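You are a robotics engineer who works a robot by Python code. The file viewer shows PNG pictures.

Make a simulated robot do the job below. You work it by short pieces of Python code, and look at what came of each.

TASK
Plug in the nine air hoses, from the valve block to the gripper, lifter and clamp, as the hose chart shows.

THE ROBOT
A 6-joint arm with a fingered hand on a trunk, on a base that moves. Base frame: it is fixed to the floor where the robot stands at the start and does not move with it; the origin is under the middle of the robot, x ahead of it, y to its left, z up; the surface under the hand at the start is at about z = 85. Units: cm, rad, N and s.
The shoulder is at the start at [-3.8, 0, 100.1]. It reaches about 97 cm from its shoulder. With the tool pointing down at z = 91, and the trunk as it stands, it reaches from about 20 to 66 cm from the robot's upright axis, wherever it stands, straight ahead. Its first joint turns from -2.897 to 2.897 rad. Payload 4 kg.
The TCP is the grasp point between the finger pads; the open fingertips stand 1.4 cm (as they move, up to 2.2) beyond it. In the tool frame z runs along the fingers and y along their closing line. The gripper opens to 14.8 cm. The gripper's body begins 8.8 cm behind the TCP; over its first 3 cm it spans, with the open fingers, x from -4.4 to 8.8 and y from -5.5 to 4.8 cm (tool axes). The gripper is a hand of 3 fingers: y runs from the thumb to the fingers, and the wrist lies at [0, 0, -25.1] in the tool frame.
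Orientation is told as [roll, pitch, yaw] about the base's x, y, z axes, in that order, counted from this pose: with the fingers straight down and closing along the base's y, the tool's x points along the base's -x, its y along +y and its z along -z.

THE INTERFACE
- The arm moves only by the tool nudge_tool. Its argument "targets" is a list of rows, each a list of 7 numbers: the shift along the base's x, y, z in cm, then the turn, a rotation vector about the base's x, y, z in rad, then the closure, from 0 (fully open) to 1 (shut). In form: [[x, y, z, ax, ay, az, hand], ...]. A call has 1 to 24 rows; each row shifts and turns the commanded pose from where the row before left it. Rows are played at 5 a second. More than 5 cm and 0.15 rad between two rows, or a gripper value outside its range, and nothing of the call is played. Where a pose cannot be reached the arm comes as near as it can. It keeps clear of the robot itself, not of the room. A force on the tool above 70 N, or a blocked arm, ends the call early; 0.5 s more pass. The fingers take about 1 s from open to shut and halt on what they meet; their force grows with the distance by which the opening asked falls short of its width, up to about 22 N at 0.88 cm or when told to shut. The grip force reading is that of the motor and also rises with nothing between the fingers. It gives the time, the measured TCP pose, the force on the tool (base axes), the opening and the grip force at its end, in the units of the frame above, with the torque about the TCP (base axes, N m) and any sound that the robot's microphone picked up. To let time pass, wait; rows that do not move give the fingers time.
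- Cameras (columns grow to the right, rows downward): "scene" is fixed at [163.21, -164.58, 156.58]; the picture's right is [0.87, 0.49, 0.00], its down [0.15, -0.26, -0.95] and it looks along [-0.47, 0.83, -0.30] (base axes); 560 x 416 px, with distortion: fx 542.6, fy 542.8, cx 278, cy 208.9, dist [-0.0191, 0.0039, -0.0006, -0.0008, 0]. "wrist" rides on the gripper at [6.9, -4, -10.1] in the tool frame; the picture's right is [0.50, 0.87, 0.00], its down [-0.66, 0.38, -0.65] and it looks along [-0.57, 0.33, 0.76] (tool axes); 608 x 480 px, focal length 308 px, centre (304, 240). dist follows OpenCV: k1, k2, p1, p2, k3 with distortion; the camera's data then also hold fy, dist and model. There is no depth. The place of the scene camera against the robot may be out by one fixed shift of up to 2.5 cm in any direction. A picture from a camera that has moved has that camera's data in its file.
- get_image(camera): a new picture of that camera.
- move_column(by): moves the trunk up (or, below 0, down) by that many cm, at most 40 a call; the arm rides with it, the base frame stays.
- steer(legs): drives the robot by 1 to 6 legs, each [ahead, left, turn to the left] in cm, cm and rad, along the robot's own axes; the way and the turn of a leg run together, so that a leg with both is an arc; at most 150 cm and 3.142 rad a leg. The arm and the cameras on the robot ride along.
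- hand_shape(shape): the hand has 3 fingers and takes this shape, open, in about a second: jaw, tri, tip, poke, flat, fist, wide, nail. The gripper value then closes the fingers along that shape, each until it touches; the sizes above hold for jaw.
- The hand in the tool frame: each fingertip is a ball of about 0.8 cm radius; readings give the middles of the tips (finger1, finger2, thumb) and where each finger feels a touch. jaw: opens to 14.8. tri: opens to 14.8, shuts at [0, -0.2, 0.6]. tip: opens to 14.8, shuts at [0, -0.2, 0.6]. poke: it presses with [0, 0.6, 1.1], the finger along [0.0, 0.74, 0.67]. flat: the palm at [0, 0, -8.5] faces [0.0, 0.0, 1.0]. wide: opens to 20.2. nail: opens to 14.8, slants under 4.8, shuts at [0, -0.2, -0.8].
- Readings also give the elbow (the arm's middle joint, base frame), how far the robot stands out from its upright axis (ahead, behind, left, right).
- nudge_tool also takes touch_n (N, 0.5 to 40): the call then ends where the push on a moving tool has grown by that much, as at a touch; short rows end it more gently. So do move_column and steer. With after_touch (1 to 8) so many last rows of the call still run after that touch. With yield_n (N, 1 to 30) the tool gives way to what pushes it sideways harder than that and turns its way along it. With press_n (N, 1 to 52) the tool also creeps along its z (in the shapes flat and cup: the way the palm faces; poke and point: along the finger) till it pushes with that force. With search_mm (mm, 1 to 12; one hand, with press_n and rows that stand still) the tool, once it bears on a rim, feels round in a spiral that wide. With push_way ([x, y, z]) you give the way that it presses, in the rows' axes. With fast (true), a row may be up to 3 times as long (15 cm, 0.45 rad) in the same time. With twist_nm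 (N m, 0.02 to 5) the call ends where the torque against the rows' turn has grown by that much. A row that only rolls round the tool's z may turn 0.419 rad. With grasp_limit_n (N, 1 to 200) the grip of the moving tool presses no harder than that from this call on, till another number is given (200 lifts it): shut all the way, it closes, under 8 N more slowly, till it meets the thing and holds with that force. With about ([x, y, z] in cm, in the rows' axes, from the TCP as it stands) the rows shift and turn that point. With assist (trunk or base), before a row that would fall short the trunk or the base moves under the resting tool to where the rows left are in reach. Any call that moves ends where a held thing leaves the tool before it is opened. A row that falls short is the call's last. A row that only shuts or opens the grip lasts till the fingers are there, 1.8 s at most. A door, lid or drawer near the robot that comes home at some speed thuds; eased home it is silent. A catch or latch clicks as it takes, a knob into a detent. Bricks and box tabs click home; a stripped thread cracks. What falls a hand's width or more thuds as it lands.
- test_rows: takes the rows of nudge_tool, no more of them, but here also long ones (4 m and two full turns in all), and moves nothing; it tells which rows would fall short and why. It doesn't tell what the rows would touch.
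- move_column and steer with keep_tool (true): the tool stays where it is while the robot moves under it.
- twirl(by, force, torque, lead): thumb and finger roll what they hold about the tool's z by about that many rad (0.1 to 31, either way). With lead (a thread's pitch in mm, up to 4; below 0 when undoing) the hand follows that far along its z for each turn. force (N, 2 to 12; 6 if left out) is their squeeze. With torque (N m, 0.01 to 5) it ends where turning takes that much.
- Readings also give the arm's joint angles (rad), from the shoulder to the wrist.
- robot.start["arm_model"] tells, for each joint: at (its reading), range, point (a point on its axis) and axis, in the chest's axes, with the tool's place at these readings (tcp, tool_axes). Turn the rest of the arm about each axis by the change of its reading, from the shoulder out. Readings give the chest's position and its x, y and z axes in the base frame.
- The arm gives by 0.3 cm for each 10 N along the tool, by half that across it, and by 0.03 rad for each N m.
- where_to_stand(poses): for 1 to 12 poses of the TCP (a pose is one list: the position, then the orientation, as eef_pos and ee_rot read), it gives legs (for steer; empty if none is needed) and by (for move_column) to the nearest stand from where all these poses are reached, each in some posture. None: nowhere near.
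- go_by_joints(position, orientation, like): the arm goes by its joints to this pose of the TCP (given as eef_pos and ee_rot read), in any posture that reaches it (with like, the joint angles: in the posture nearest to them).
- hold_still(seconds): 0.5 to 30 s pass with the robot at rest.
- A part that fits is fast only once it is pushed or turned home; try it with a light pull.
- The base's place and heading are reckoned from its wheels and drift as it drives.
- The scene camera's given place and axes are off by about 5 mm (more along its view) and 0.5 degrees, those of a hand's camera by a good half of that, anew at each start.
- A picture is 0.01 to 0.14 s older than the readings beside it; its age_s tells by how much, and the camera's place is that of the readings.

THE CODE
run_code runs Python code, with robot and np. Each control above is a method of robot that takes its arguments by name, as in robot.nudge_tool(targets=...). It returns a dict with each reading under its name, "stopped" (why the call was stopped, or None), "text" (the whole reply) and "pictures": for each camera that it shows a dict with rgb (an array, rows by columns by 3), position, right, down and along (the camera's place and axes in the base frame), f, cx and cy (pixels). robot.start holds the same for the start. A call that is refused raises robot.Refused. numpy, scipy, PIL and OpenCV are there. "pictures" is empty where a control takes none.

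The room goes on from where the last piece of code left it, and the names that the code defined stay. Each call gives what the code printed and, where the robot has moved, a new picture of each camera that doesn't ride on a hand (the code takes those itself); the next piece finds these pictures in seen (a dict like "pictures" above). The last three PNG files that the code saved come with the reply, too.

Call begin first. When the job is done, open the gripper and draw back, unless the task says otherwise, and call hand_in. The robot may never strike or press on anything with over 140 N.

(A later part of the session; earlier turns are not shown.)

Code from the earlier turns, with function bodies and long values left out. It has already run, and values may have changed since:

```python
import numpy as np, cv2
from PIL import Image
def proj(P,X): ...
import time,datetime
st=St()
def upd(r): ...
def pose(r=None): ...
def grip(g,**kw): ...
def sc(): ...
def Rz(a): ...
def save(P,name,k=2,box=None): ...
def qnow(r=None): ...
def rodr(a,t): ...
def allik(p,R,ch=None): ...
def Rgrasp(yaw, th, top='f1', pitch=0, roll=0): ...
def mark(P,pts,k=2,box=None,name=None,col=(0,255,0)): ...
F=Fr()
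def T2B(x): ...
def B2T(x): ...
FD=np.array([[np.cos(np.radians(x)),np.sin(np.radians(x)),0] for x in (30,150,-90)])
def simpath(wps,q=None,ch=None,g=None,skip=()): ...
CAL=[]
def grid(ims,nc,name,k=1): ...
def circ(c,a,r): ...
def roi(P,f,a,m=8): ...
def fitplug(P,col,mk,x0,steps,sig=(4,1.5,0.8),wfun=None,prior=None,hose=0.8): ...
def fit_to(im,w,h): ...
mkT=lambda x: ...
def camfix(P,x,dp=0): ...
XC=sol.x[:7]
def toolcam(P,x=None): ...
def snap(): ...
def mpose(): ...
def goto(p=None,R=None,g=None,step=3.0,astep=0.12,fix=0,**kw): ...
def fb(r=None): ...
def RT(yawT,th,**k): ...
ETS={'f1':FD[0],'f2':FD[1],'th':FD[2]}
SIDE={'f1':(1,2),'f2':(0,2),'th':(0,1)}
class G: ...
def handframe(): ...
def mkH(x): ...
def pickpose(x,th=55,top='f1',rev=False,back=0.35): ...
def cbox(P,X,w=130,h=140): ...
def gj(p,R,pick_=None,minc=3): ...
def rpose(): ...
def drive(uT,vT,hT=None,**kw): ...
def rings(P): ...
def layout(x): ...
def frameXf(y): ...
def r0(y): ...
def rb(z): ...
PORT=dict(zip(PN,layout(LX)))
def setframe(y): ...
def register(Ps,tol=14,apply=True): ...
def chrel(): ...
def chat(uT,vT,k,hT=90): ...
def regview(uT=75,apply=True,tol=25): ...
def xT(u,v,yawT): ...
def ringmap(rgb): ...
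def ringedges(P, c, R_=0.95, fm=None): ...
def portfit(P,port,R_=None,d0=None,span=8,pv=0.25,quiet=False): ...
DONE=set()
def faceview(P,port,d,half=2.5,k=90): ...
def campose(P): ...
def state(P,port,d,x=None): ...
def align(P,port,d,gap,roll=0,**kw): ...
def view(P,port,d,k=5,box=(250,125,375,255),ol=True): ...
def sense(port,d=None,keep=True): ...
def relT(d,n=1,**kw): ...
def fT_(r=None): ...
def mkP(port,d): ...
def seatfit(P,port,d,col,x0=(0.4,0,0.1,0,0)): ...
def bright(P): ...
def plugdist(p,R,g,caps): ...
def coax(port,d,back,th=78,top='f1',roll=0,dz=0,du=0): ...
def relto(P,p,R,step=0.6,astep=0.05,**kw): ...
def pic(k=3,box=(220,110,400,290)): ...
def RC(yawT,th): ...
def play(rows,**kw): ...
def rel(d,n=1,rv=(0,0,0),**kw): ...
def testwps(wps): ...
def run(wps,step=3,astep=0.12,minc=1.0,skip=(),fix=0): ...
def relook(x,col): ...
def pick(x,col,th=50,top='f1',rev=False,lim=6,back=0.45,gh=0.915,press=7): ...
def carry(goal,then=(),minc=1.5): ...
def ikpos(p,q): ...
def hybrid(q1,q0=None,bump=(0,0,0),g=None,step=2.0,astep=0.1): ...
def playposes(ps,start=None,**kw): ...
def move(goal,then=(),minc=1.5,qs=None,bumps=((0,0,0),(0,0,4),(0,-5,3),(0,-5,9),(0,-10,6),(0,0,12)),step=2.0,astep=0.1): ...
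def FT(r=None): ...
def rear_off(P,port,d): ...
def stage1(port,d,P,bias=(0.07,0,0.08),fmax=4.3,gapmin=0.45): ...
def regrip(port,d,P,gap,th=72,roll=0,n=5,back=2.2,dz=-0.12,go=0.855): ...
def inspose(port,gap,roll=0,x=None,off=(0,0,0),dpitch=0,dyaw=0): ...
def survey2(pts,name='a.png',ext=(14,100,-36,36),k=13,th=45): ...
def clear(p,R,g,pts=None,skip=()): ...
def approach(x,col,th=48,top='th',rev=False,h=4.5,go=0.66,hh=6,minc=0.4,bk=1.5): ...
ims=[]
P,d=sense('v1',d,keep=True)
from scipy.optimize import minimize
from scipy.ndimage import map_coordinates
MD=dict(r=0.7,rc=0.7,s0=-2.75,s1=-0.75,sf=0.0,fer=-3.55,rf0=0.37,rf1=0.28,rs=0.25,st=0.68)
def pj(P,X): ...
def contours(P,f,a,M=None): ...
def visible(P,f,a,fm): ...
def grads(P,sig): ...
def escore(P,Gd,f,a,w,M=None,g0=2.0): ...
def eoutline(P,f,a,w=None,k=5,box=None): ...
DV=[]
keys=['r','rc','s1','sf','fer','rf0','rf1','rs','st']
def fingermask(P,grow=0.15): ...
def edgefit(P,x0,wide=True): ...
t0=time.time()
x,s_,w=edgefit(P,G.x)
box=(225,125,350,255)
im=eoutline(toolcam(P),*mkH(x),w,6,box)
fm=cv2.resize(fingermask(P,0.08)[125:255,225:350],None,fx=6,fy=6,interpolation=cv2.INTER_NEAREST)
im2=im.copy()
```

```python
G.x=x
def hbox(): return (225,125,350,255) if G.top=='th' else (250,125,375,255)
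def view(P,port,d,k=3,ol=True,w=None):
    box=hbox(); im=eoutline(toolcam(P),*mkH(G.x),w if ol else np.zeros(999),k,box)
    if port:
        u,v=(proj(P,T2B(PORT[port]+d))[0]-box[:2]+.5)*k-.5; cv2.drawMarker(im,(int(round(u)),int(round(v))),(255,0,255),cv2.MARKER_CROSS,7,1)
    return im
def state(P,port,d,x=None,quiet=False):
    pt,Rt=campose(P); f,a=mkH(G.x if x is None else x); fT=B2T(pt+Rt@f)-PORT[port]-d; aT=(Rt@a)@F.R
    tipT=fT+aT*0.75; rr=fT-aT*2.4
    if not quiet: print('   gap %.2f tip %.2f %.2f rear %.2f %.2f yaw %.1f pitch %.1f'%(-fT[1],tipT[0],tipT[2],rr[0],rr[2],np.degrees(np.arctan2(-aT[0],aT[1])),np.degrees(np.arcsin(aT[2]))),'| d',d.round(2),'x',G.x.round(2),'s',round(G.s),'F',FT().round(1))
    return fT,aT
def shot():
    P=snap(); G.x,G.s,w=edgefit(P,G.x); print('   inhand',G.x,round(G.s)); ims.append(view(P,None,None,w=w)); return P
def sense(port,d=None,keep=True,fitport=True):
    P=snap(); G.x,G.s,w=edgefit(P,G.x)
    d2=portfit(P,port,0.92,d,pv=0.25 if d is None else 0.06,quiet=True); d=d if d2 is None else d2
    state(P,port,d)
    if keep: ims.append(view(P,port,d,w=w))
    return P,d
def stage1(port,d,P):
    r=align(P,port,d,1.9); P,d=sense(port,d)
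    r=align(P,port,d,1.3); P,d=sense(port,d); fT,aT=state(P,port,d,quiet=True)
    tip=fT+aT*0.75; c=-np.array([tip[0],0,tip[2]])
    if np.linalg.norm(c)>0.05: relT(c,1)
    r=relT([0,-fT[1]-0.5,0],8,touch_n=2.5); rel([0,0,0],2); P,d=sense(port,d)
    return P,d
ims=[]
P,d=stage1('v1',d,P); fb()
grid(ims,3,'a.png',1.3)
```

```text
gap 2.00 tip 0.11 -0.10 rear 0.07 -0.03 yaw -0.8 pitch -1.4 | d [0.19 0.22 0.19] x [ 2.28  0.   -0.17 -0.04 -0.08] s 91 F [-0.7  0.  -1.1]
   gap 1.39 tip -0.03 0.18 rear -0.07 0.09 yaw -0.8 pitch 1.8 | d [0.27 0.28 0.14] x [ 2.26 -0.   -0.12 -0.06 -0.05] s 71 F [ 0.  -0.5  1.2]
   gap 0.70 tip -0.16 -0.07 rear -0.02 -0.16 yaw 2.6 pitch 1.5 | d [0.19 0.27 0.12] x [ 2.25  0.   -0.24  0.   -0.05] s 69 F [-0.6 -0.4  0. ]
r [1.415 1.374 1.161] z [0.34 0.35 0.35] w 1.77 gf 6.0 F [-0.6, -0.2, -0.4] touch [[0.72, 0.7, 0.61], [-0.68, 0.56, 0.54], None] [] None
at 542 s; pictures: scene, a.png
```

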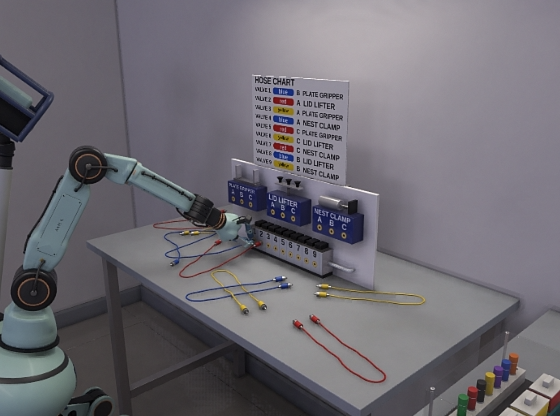

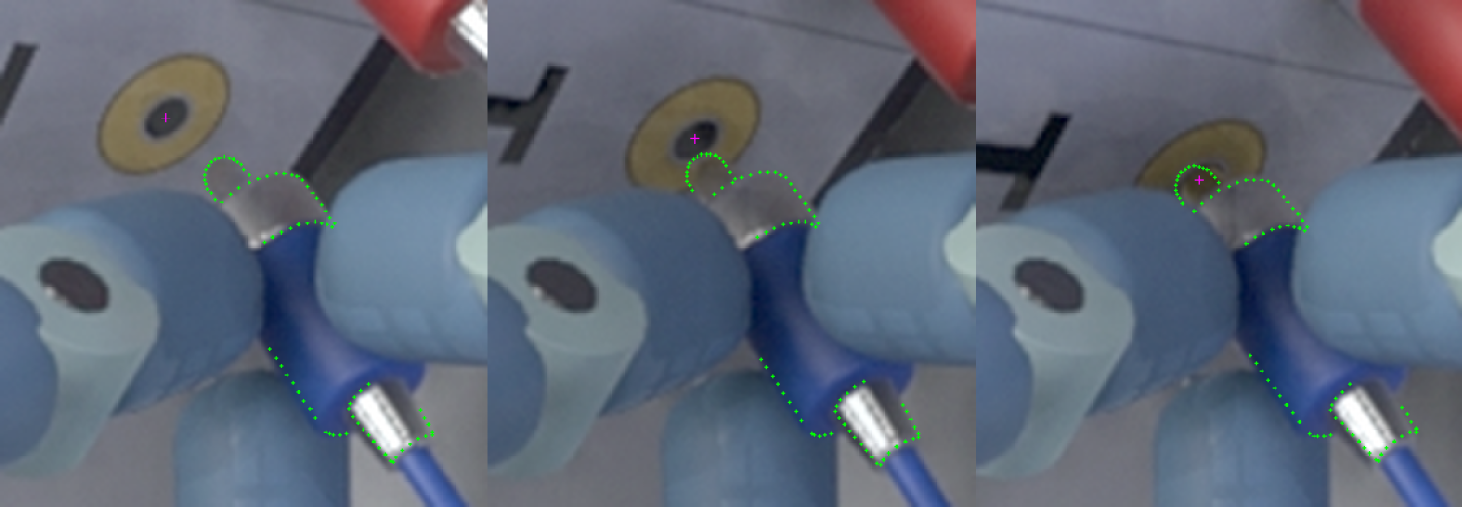

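```python
ims=[]
r=relT([0.03,0.35,0.05],4,touch_n=3); rel([0,0,0],2); P,d=sense('v1',d); fb()
st.g=1.0
r=rel([0,0,0],3,grasp_limit_n=12); fb(); r=rel([0,0,0],3,grasp_limit_n=22); fb(); P,d=sense('v1',d)
def heard(r): return [l for l in r['text'].split('\n') if l.startswith('heard')]
for i in range(5):
    r=relT([0,0.25,0],2); print(FT().round(1),heard(r),r['stopped'],r['gripper_width'])
    if heard(r) or -FT()[1]>15 or r['stopped']: break
P,d=sense('v1',d); fb()
grid(ims,3,'a.png',1.3)
```

```text
gap 0.67 tip -0.13 -0.02 rear -0.03 -0.10 yaw 1.7 pitch 1.5 | d [0.21 0.25 0.15] x [ 2.21 -0.   -0.25 -0.01 -0.05] s 71 F [-0.3 -0.6  0.2]
r [1.415 1.374 1.161] z [0.34 0.35 0.35] w 1.77 gf 5.7 F [-0.6, -1.4, -0.1] touch [[0.69, 0.7, 0.61], [-0.71, 0.63, 0.46], None] [] None
r [1.203 1.225 0.681] z [0.3  0.29 0.08] w 1.76 gf 12.4 F [-1.0, -0.9, 0.1] touch [[0.71, 0.46, 0.39], [-0.7, 0.4, 0.35], [-0.11, -0.17, 0.41]] [] None
r [1.13  1.223 0.533] z [ 0.29  0.27 -0.02] w 1.65 gf 21.7 F [-0.9, -1.0, 0.7] touch [[0.72, 0.47, 0.73], [-0.73, 0.31, 0.92], [-0.09, 0.07, 0.29]] [] None
   gap 0.63 tip -0.13 -0.07 rear -0.09 0.03 yaw 0.7 pitch -1.7 | d [0.24 0.24 0.15] x [ 2.26  0.03 -0.07 -0.03 -0.11] s 54 F [-0.5 -1.6  0.1]
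[-1.8 -4.5 -0.3] [] None 1.65
[-0.5 -6.9  0.5] [] None 1.65
[0.5 0.7 1.4] [] stopped in row 2: the held thing left the tool; the commanded pose is now the measured one 0.38
   gap -0.14 tip -0.14 0.40 rear -0.06 0.02 yaw 1.6 pitch 6.9 | d [0.17 0.25 0.16] x [ 2.39  0.04 -0.23 -0.02  0.04] s 30 F [0.5 0.7 1.4]
r [1.123 1.234 0.931] z [0.58 0.52 0.57] w 0.38 gf 0.1 F [0.7, 0.5, 1.4] touch [[0.46, 0.69, 1.13], [-0.85, 0.47, 1.33], None] [] stopped in row 2: the held thing left the tool; the commanded pose is now the measured one
at 553 s; pictures: scene, a.png
```

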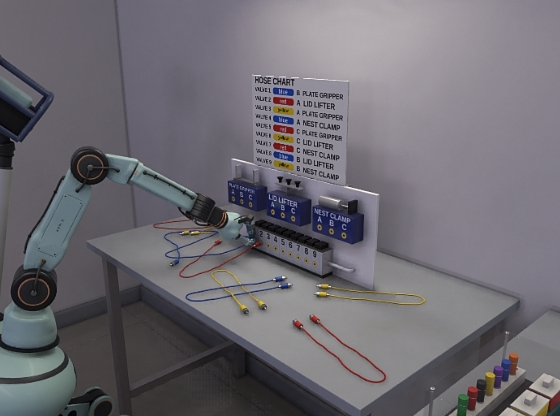

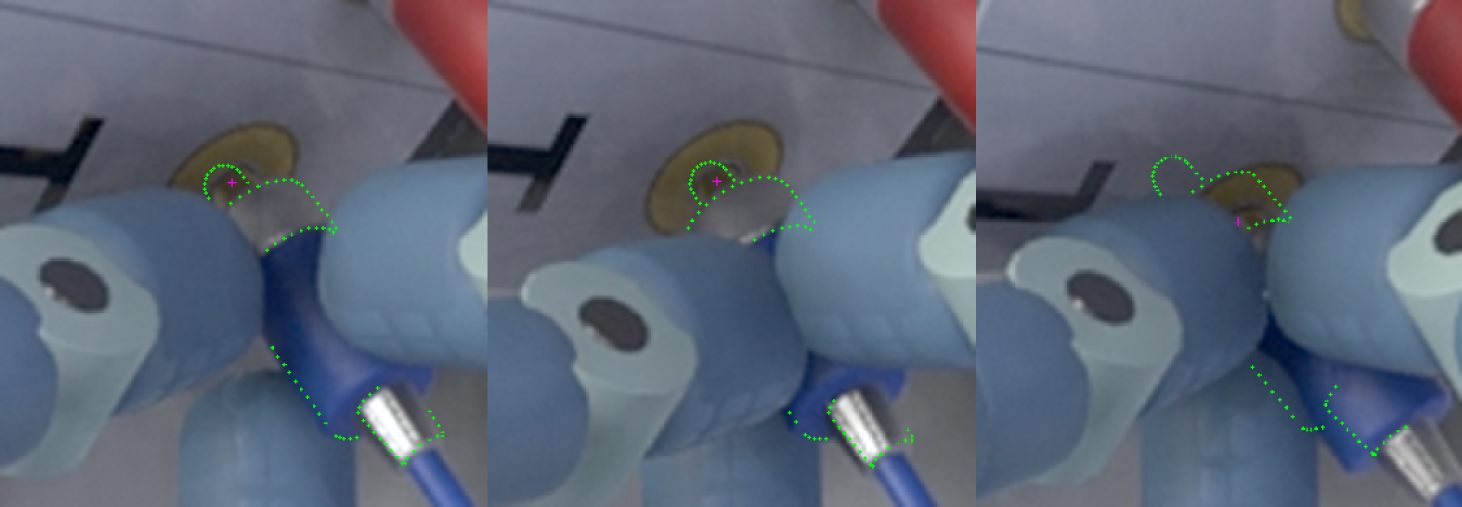

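```python
ims=[]
st.g=0.775; relT([-0.25,-0.5,0.1],3); rel([0,0,0],2); fb()
def seat(P,port,d,x0=(0.5,0,0.15),draw=True):
    P2=dict(P); P2['tips']=P['tips'].copy(); P2['tips'][1]=FD[1]*8+[0,0,.6]; fm=fingermask(P2,0.08)
    mk=mkP(port,d); G1,G2=grads(P,1.4),grads(P,0.8)
    def vis(x):
        w=visible(P,*mk(x),fm); w[contours(P,*mk(x))[2]=='stem']=0; return w
    pr=lambda x:0.5*((x[3]/0.05)**2+(x[4]/0.05)**2)
    c=[]
    for g_ in (0.05,0.3,0.5,0.7):
        for yw in (-.15,-.075,0,.075,.15):
            for pt_ in (-.07,0,.07,.14,.21,.28,.35,.45):
                x=np.array([g_,yw,pt_,0,0]); c.append((-escore(P,G1,*mk(x),vis(x) if (yw==-.15 or True) else w),x))
    c.sort(key=lambda t:t[0]); o=[]
    for _,x in c[:4]:
        w=vis(x)
        for Gd,s in ((G1,1),(G2,.5)):
            r=minimize(lambda x:-escore(P,Gd,*mk(x),w)+pr(x),x,method='Nelder-Mead',options=dict(initial_simplex=x+np.vstack([np.zeros(5),np.eye(5)*np.array([.08,.03,.03,.04,.04])*s]),xatol=3e-3,fatol=.05,maxfev=250)); x=r.x
        o.append((r.fun,x,w))
    s_,x,w=min(o,key=lambda t:t[0])
    print('   seat %s: gap %.2f yaw %.1f pitch %.1f off %.2f %.2f score %.0f/%.0f'%(port,x[0],np.degrees(x[1]),np.degrees(x[2]),x[3],x[4],-s_,w.sum()))
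    if draw: ims.append(eoutline(P,*mk(x),w,3,cbox(P,T2B(PORT[port]+d+[0,-1.8,0]),125,130)))
    return x,-s_/max(w.sum(),1)
P=snap(); d2=portfit(P,'v1',0.92,d,pv=0.06); d=d if d2 is None else d2; xs,q_=seat(P,'v1',d)
grid(ims,1,'a.png',2)
```

```text
r [2.496 2.434 2.43 ] z [0.62 0.61 0.58] w 3.32 gf 0.2 F [-1.9, 0.0, 1.3] touch [[3.79, 1.75, -0.02], None, None] [] None
   port v1 d [0.257 0.221 0.201] R 0.95 {'v1': 22, 'v3': 20} rms 0.015
   seat v1: gap 0.55 yaw -1.4 pitch 7.0 off -0.03 0.01 score 136/110
at 554 s; pictures: scene, a.png
```

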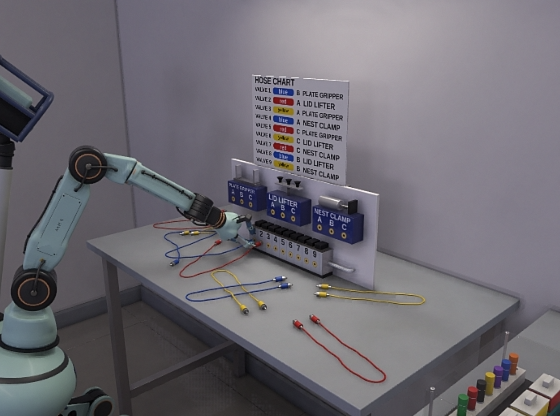

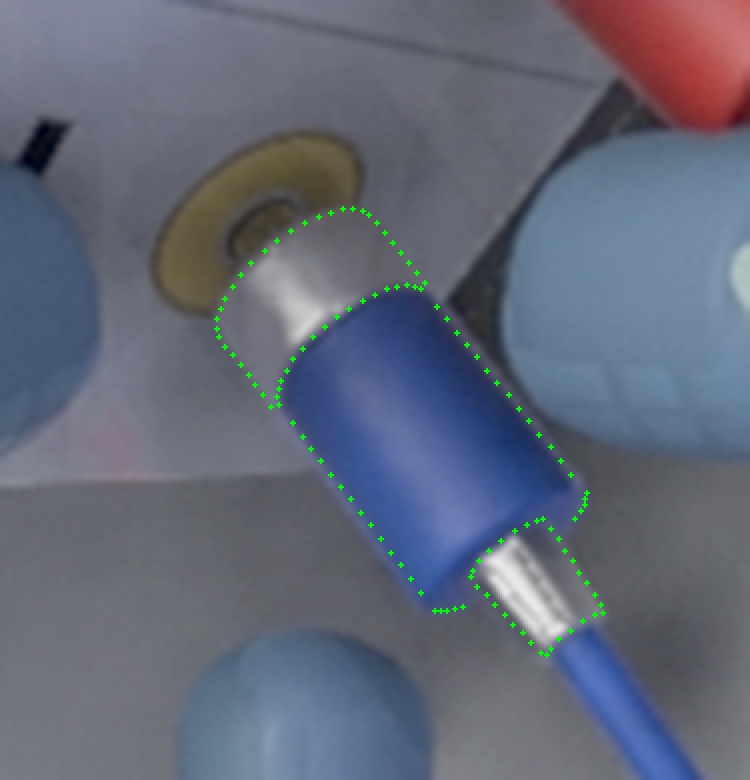

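```python
def forkpose(port,d,back,th=62,dz=-0.2,du=0,r=1.2,roll=0):
    R=F.R@Rz(np.pi/2)@rodr(np.array([1.,0,0]),np.radians(roll))@Rgrasp(0,np.radians(th),G.top)
    return T2B(PORT[port]+d+[du,-back,dz])-R@(-ETS[G.top]*r/2+np.array([0,0,0.5])),R
ims=[]
st.g=0.82; relT([0.1,-1.3,0.1],3); fT_()
P=snap()
p1,R1=forkpose('v1',d,xs[0]+2.75+0.95,dz=-0.45); r=relto(P,p1,R1,step=0.3,astep=0.06); fT_()
P=snap(); d2=portfit(P,'v1',0.92,d,pv=0.15); d=d if d2 is None else d2; xs,q_=seat(P,'v1',d)
grip(0.935,grasp_limit_n=4); fb(); P=snap(); xs,q_=seat(P,'v1',d)
grid(ims,3,'a.png',1.5)
```

```text
F(T) [0.605 0.061 1.   ] pos [70.387  2.781 90.41 ] w 2.46 gf 0.0 []
   F(T) [-0.886 -0.553  0.8  ] pos [70.465  2.36  89.478] w 2.5 gf 0.2 []
   port v1 d [0.157 0.331 0.108] R 0.95 {'v1': 17, 'v3': 16} rms 0.007
   seat v1: gap 0.55 yaw -0.8 pitch 7.5 off -0.05 -0.01 score 112/90
r [1.18 1.13 1.11] z [0.46 0.49 0.61] w 0.91 gf 0.0 F [0.1, 0.0, 0.4] touch None [] None
   seat v1: gap -0.36 yaw -2.8 pitch 9.2 off 0.03 -0.04 score 74/76
at 558 s; pictures: scene, a.png
```

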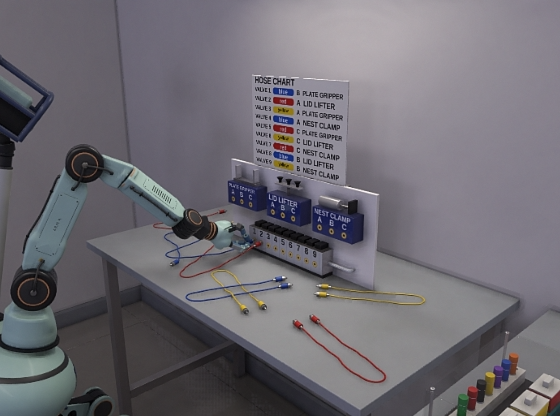

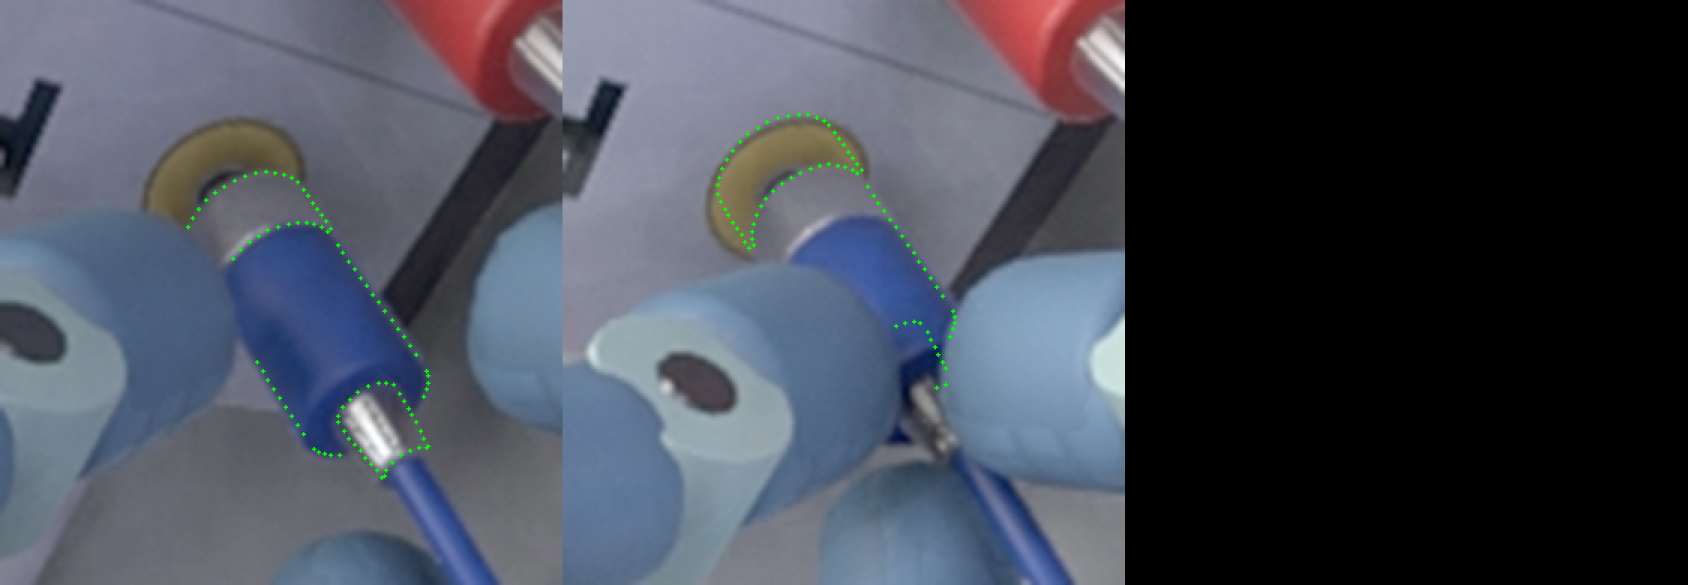

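```python
ims=[]
relT([0,0.2,0.2],2,grasp_limit_n=8); fb()
for i in range(9):
    r=relT([0,0.25,0],2); print(FT().round(1),heard(r),r['stopped'],r['gripper_width'],r['finger_force'],r.get('touch'))
    if i in (1,3,5): pic(3,(220,110,380,280))
    if heard(r) or -FT()[1]>17 or r['stopped']: break
pic(3,(220,110,380,280)); fb()
grid(ims,4,'a.png')
```

```text
r [1.427 1.34  1.331] z [0.65 0.54 0.59] w 1.04 gf 0.0 F [0.5, 0.8, 0.4] touch None [] None
[-0.4 -0.2 -0.5] [] None 1.04 0.0 [None, [-0.71, 0.33, 1.14], None]
[ 0.1 -2.7 -0.4] [] None 0.98 0.0 [[0.7, 0.42, 1.06], [-0.73, 0.51, 1.15], None]
[-1. -7. -1.] [] None 0.98 0.1 [[0.67, 0.5, 1.04], [-0.81, 0.56, 1.02], None]
[ -1.6 -12.3  -0.6] [] None 0.99 0.0 [[0.71, 0.5, 1.02], [-0.69, 0.62, 1.02], None]
[ -1.1 -16.    0.4] [] None 1.05 0.1 [[0.69, 0.61, 0.84], [-0.73, 0.53, 0.93], None]
[ -0.8 -12.8   0.1] ['heard: snap'] None 1.02 0.1 [[0.77, 0.39, 0.88], [-0.78, 0.46, 0.82], None]
r [1.297 1.317 1.331] z [0.65 0.61 0.59] w 1.02 gf 0.1 F [-4.1, -12.1, 0.1] touch [[0.77, 0.39, 0.88], [-0.78, 0.46, 0.82], None] ['heard: snap'] None
at 563 s; pictures: scene, a.png
```

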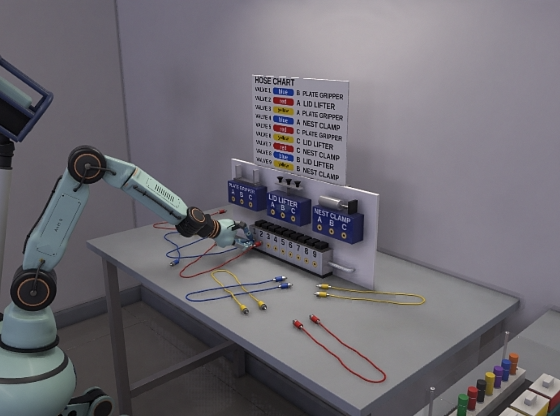

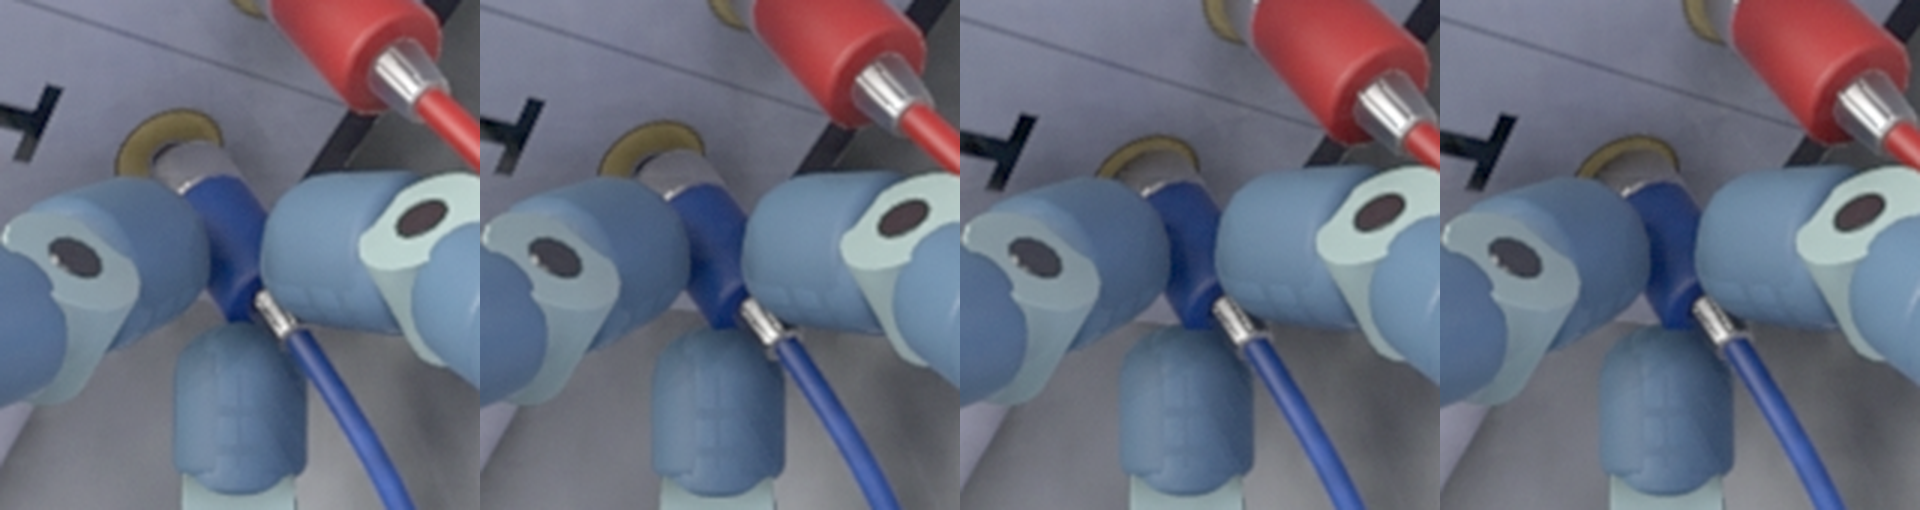

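```python
ims=[]
r=relT([0,0.2,0],2); print(FT().round(1),heard(r))
relT([0,-1.4,0],4); grip(0.82)
P=snap(); d2=portfit(P,'v1',0.92,d,pv=0.15); d=d if d2 is None else d2; xs,q_=seat(P,'v1',d); xs2,_=seat(P,'v2',d)
DONE.add('v1')
relT([0,-1.5,2.5],3); relT([0,-4,5],3); fT_()
grid(ims,3,'a.png',1.5)
```

```text
[ -0.8 -15.4   0.9] []
   port v1 d [0.202 0.29  0.075] R 0.95 {'v1': 15, 'v3': 20} rms 0.015
   seat v1: gap 0.14 yaw 2.3 pitch 2.8 off -0.02 0.04 score 114/94
   seat v2: gap 0.12 yaw 3.5 pitch 3.8 off -0.02 0.00 score 149/110
   F(T) [-0.447  0.5   -0.7  ] pos [70.553 -2.545 97.31 ] w 2.63 gf 0.1 []
at 568 s; pictures: scene, a.png
```

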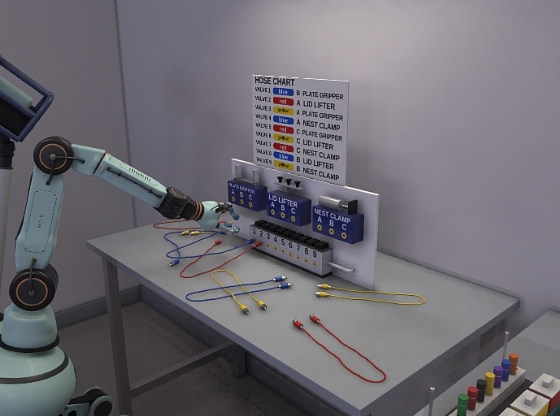

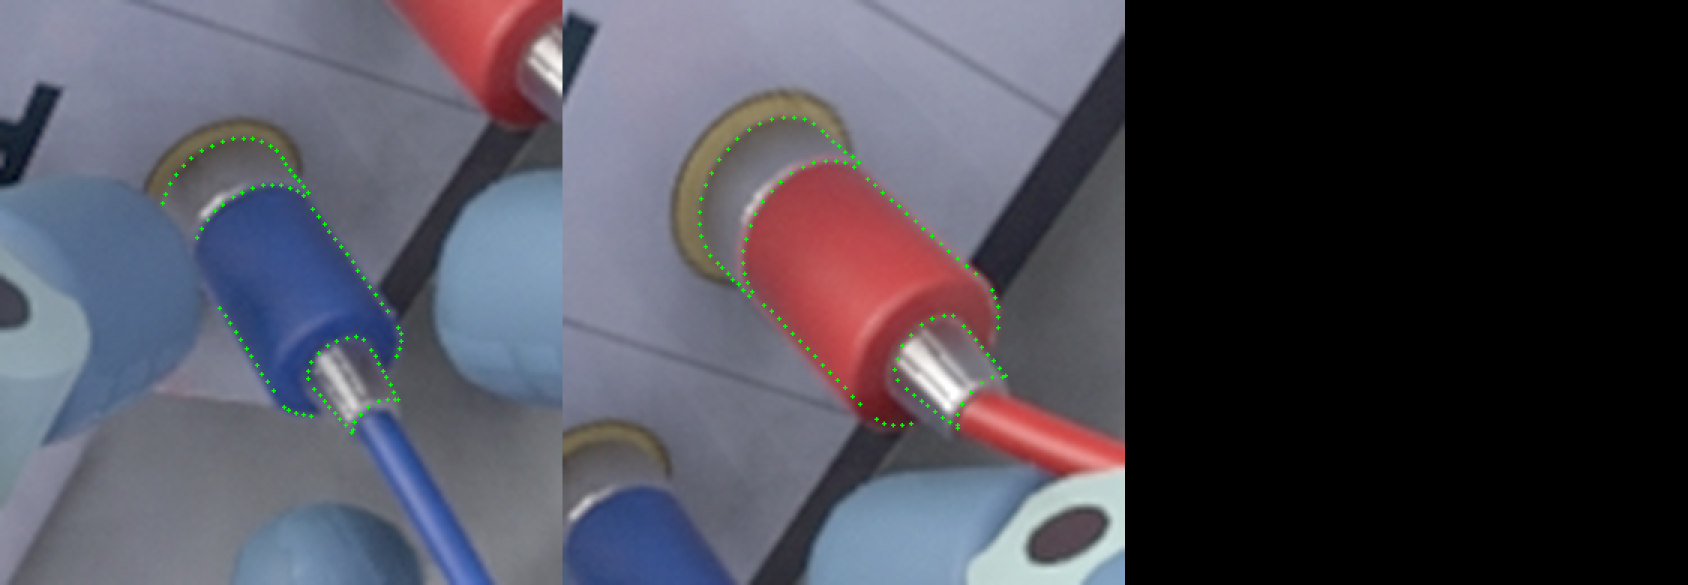

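```python
Ps=survey2([(66,-12,106),(46,-10,104),(40,10,103),(30,12,104)],ext=(16,86,-33,32),k=16)
```

```text
move [ 0.29 -0.37  1.9   0.16  0.6   1.97] (7.25, 'tip2', 'grip') (0, 0, 0) cost 3.1 up -0.49
move [-0.23 -0.33  1.91 -0.13  0.54  2.2 ] (11.68, 'tip0', 'grip') (0, 0, 0) cost 1.1 up -0.71
move [-0.25  0.25  1.18 -0.09  0.69  2.14] (3.47, 'tip0', 'panel') (0, 0, 0) cost 1.6 up -0.71
move [-0.38  0.43  0.86 -0.12  0.84  2.14] (6.76, 'j0', 'panel') (0, 0, 0) cost 0.8 up -0.71
b T [ 61.73 -19.83] yawT -62.1 e 0.075
r T [40.18 15.08] yawT 86.4 e 0.016
r T [28.12 24.29] yawT 83.8 e 0.015
r T [56.54  1.32] yawT 108.4 e 0.014
y T [40.17 -1.47] yawT -103.1 e 0.01
y T [42.71  1.18] yawT -112.1 e 0.145
at 578 s; pictures: scene, a.png
```

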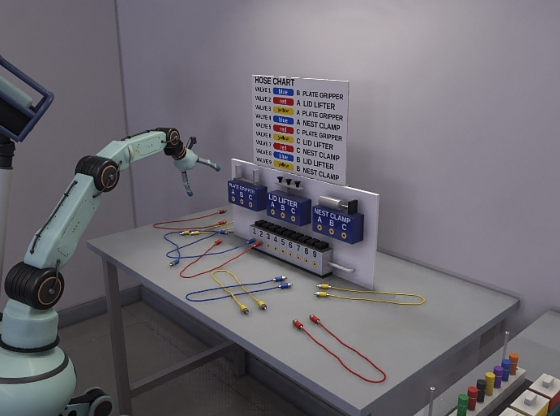

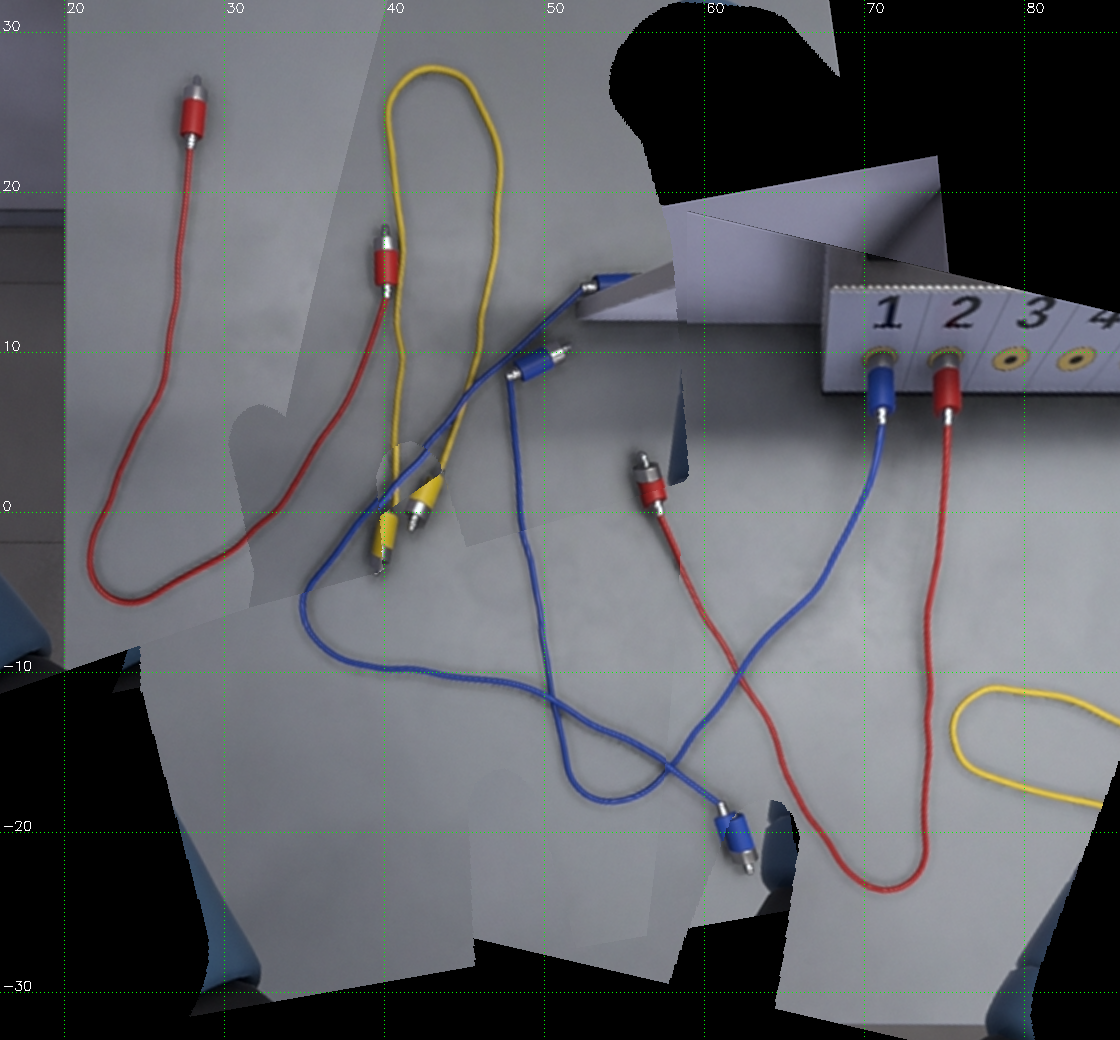

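```python
x=xT(61.73,-19.83,-62)
for th in (35,42):
    pg,Rg=pickpose(x,th,'th',True)
    for q in allik(pg,Rg):
        print(th,q.round(2),simpath([(pg+[0,0,8],Rg),(T2B([48,-14,112]),RT(115,th,top='th')),(T2B([28,-20,124]),RT(130,60,top='th')),(T2B([28,-20,132]),RT(130,70,top='th'))],q=q,g=0.9,skip=('table',)))
```

```text
35 [ 0.49 -0.22  2.27 -2.17 -0.75 -1.65] {'q': array([-0.83, -0.44,  1.5 , -3.4 , -0.69,  0.07]), 'maxstep': 0.07, 'margin': -0.54, 'err': 0.0, 'min5': 0.69, 'cl': (20.02, 'cam', 'gtop')}
35 [ 0.49 -0.22  2.27  0.98  0.75  1.49] {'q': array([-0.83, -0.44,  1.5 , -0.26,  0.69,  3.22]), 'maxstep': 0.07, 'margin': -0.21, 'err': 0.0, 'min5': 0.69, 'cl': (20.02, 'cam', 'gtop')}
42 [ 0.56 -0.22  2.34 -1.93 -0.79 -1.91] {'q': array([-0.83, -0.44,  1.5 , -3.4 , -0.69,  0.07]), 'maxstep': 0.07, 'margin': -0.54, 'err': 0.0, 'min5': 0.69, 'cl': (20.3, 'tip2', 'grip')}
42 [ 0.56 -0.22  2.34  1.21  0.79  1.23] {'q': array([-0.83, -0.44,  1.5 , -0.26,  0.69,  3.22]), 'maxstep': 0.07, 'margin': -0.21, 'err': 0.0, 'min5': 0.69, 'cl': (20.3, 'tip2', 'grip')}
at 578 s; pictures: none, as the robot has not moved
```

```python
grip(0.8); move((T2B([50,-12,108]),RC(95,45)),step=3)
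upd(robot.move_column(by=10)); drive(53,-68,90)
P=regview(70)
x=xT(61.73,-19.83,-62); ims=[]
x,e=approach(x,'b',38,'th',True); assert e<0.12
print(qnow())
pick(x,'b',38,'th',True,back=0.35)
grid(ims,4,'a.png')
```

```text
move [-0.15 -0.4   1.87 -0.1   0.66  2.19] (11.03, 'kn0', 'panel') (0, 0, 0) cost 2.3 up -0.71
robot at T [ 53.098 -67.942] 89.9 [50.3, 31.6, 35.6, 26.0] None
register n 15 shift at panel [-0.056  0.068  0.   ] dz 0.129 dyaw 0.06 rms 0.18
move [ 0.53 -0.    2.11  1.05  0.76  1.38] (8.86, 'tip0', 'table') (0, 0, 0) cost 4.5 up -0.78
T [ 61.58 -19.79] yawT -63.5 e 0.066
[0.436 0.119 2.098 1.182 0.641 1.283]
touch at [0.082 0.05  0.146]
press [ 0.058 -0.044  0.141] [0.0, 0.9, 5.0]
r [1.611 1.574 1.56 ] z [0.44 0.49 0.51] w 2.06 gf 2.9 F [0.0, -0.1, 0.5] touch [[0.76, 0.71, 0.62], [-0.83, 0.82, 0.44], None] [] None
low [ 0.138 -0.016 -0.278] [-0.1, 0.5, 3.0]
   inhand [ 1.843  0.074  0.334 -0.024 -0.013] 75
r [1.402 1.328 1.13 ] z [0.45 0.37 0.43] w 1.87 gf 5.8 F [0.2, -1.4, 2.0] touch [[0.79, 0.53, 0.6], [-0.79, 0.57, 0.53], [-0.01, -0.52, 0.48]] [] None
r [1.402 1.328 1.191] z [0.45 0.37 0.27] w 1.92 gf 6.1 F [0.9, 0.1, -0.3] touch [[0.78, 0.6, 0.55], [-0.75, 0.6, 0.41], [-0.03, -0.46, 0.49]] [] None
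   inhand [ 1.738  0.037  0.114 -0.112 -0.132] 81
Traceback (most recent call last):
  File "code91", line 9, in <module>
    grid(ims,4,'a.png')
    ~~~~^^^^^^^^^^^^^^^
  File "code13", line 12, in grid
    im=np.vstack([np.hstack(ims[i:i+nc]) for i in range(0,len(ims),nc)])
                  ~~~~~~~~~^^^^^^^^^^^^^
ValueError: all the input array dimensions except for the concatenation axis must match exactly, but along dimension 0, the array at index 0 has size 420 and the array at index 1 has size 390
at 616 s; pictures: scene
```

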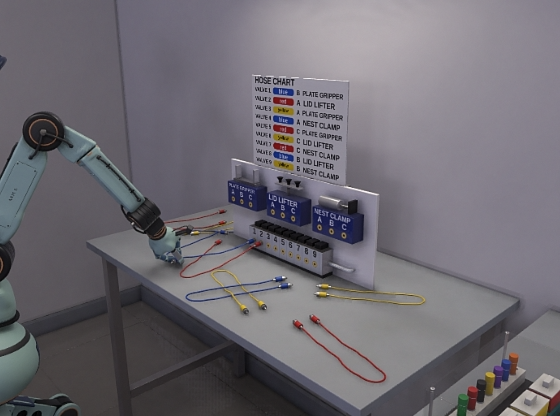

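```python
def grid(ims,nc,name,k=1):
    ims=list(ims); h=max(i.shape[0] for i in ims); w=max(i.shape[1] for i in ims); nc=min(nc,len(ims))
    ims=[np.pad(i,((0,h-i.shape[0]),(0,w-i.shape[1]),(0,0))) for i in ims]
    while len(ims)%nc: ims.append(np.zeros_like(ims[0]))
    im=np.vstack([np.hstack(ims[i:i+nc]) for i in range(0,len(ims),nc)])
    if k!=1: im=cv2.resize(im,None,fx=k,fy=k,interpolation=cv2.INTER_AREA if k<1 else cv2.INTER_CUBIC)
    Image.fromarray(im).save(name)
rel([0,0,0],2,grasp_limit_n=7)
Rc=pose()[1]
wps=[(mpose()[0]+[0,0,8],Rc),(T2B([52,-18,108]),RT(120,45,top='th')),(T2B([38,-18,122]),RT(128,60,top='th'))]
print(run(wps,step=2)); fb(); ims.append(mark(bright(snap()),[],3,hbox()))
S=sc(); save(S,'c.png',5,(90,100,320,300))
grid(ims,4,'a.png')
```

```text
{'q': array([-0.06, -0.24,  1.79,  0.92,  0.66,  1.99]), 'maxstep': 0.06, 'margin': 0.26, 'err': 0.0, 'min5': 0.58, 'cl': (1.98, 'tip0', 'table')}
r [1.402 1.374 1.05 ] z [0.45 0.39 0.28] w 1.79 gf 7.3 F [0.5, 0.4, -0.4] touch [[0.77, 0.56, 0.58], [-0.66, 0.57, 0.45], [0.01, -0.6, 0.54]] [] None
at 623 s; pictures: scene, c.png, a.png
```

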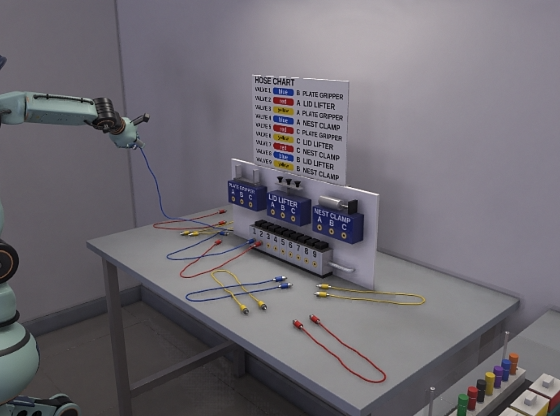

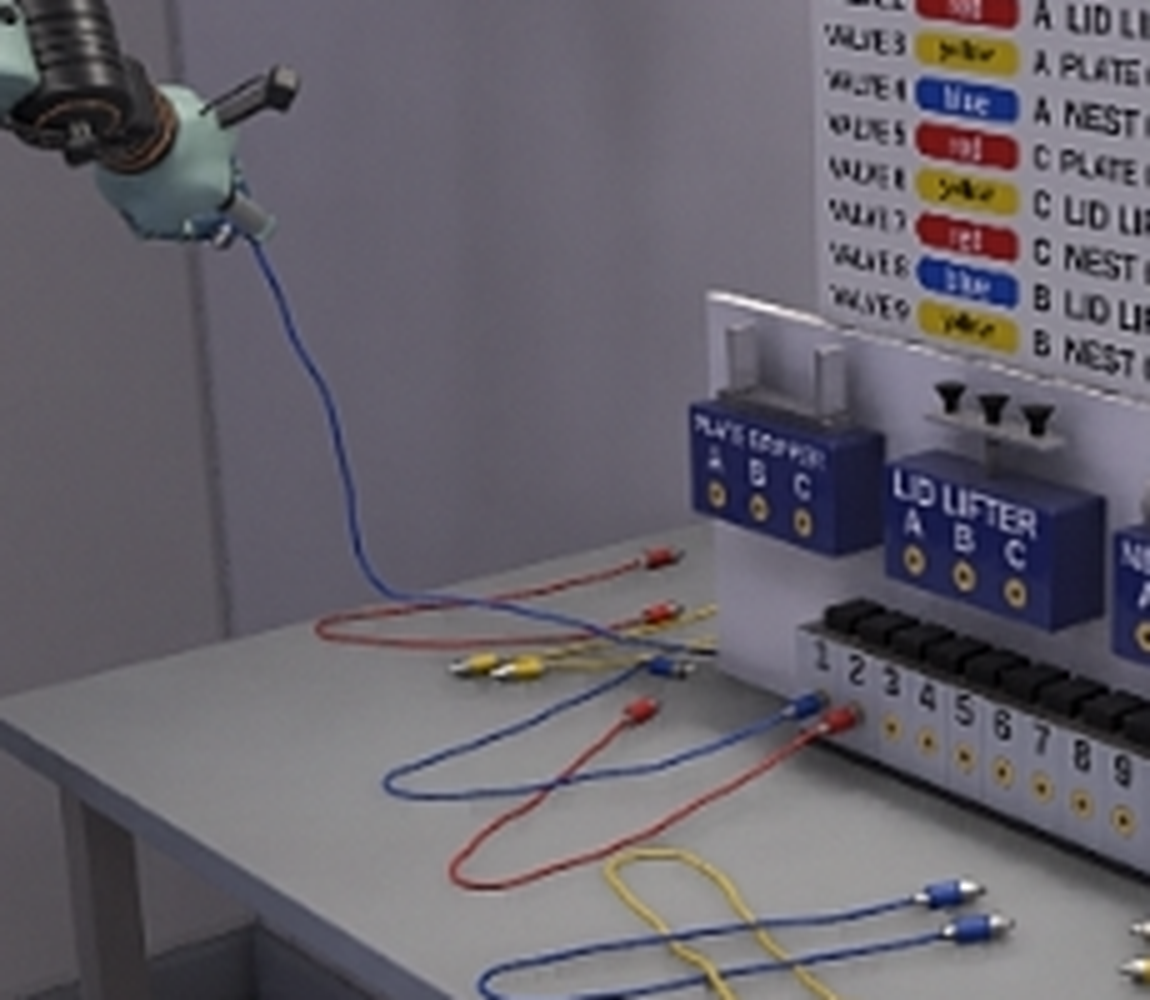

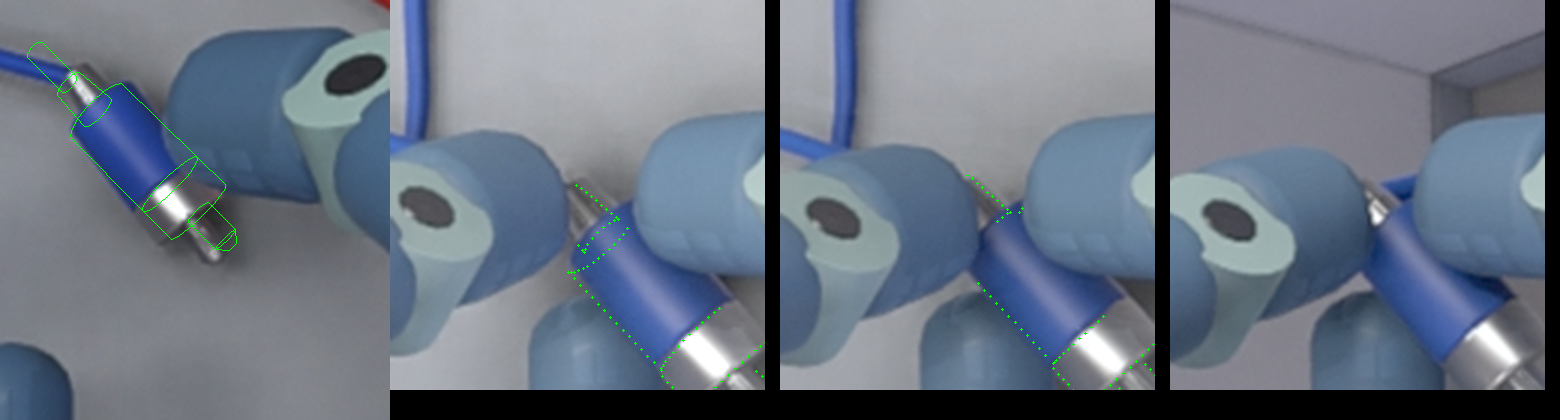

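```python
wps=[(T2B([27,-20,134]),RT(135,70,top='th'))]
print(simpath(wps),testwps(wps))
r=goto(*wps[0],step=1.0,touch_n=3.5); fb(); print(B2T(mpose()[0]))
S=sc(); save(S,'c.png',4,(60,60,320,300))
```

```text
{'q': array([-0.35, -0.23,  1.56,  0.74,  0.6 ,  2.26]), 'maxstep': 0.03, 'margin': 0.25, 'err': 0.0, 'min5': 0.6, 'cl': (29.51, 'kn0', 'gtop')} every row is in reach
fingertips at the last pose, as now bent (base frame): [[18.3, -24.0, 133.4], [16.1, -25.3, 133.4], [17.0, -24.3, 135.0]]
r [1.402 1.451 1.05 ] z [0.45 0.42 0.28] w 1.84 gf 6.9 F [0.0, -0.1, -0.5] touch [[0.73, 0.58, 0.51], [-0.7, 0.59, 0.41], [0.01, -0.38, 0.6]] [] None
[ 26.934 -20.157 133.991]
at 631 s; pictures: scene, c.png
```

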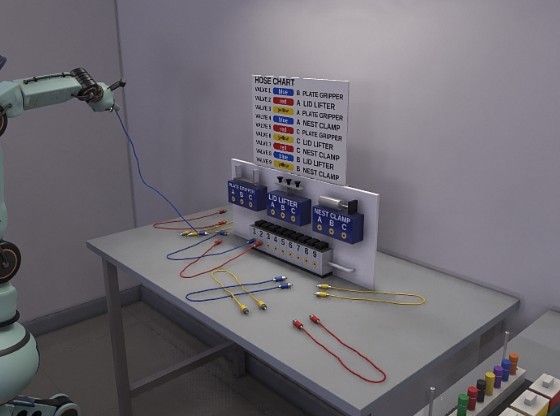

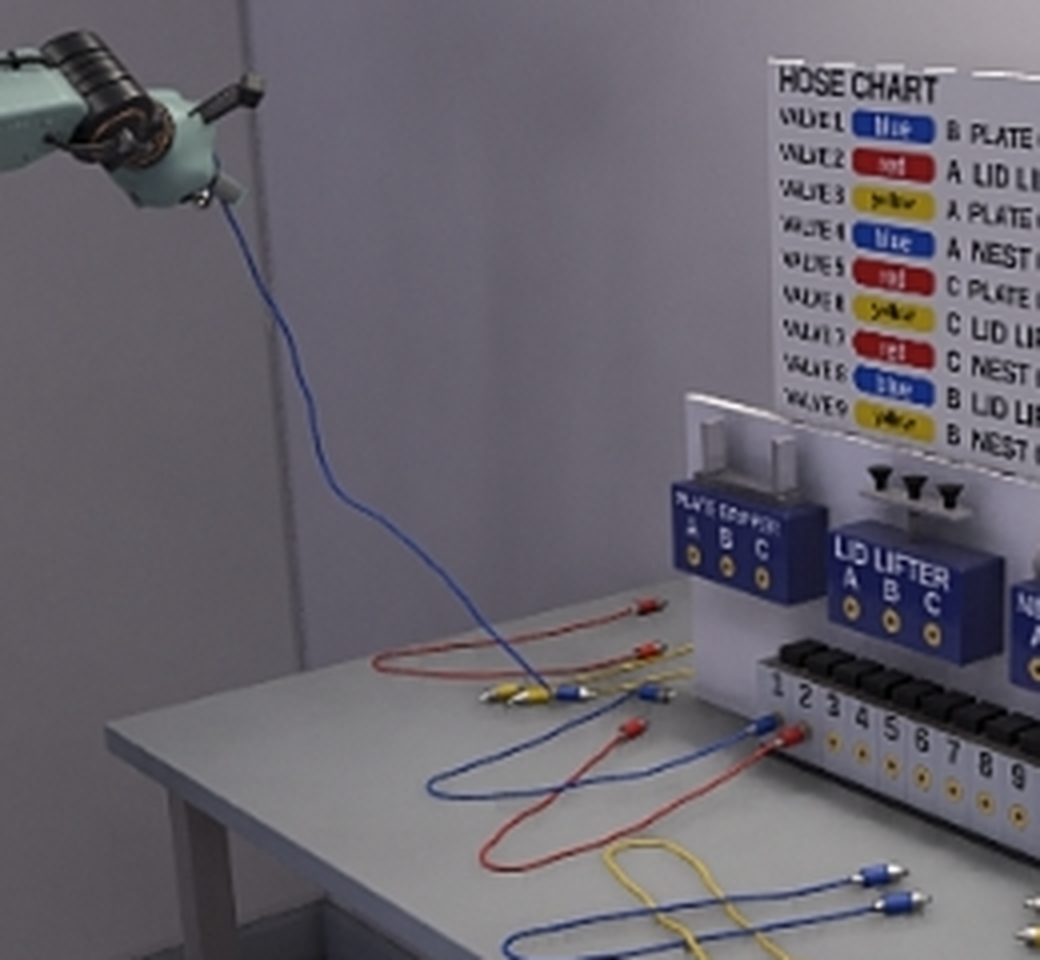

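```python
wps=[(T2B([36,-14,146]),RT(122,75,top='th')),(T2B([42,-8,151]),RT(112,80,top='th'))]
print(run(wps,step=1.2,astep=0.06)); upd(robot.hold_still(seconds=2)); fb()
S=sc(); save(S,'c.png',4,(60,20,320,300))
```

```text
{'q': array([-0.07,  0.05,  0.79,  0.46,  0.77,  2.73]), 'maxstep': 0.06, 'margin': 0.27, 'err': 0.0, 'min5': 0.61, 'cl': (25.86, 'kn0', 'chart')}
r [1.402 1.401 1.05 ] z [0.45 0.36 0.28] w 1.83 gf 6.9 F [-0.3, -0.1, -0.4] touch [[0.68, 0.62, 0.52], [-0.66, 0.66, 0.37], [-0.03, -0.43, 0.66]] [] None
at 640 s; pictures: scene, c.png
```

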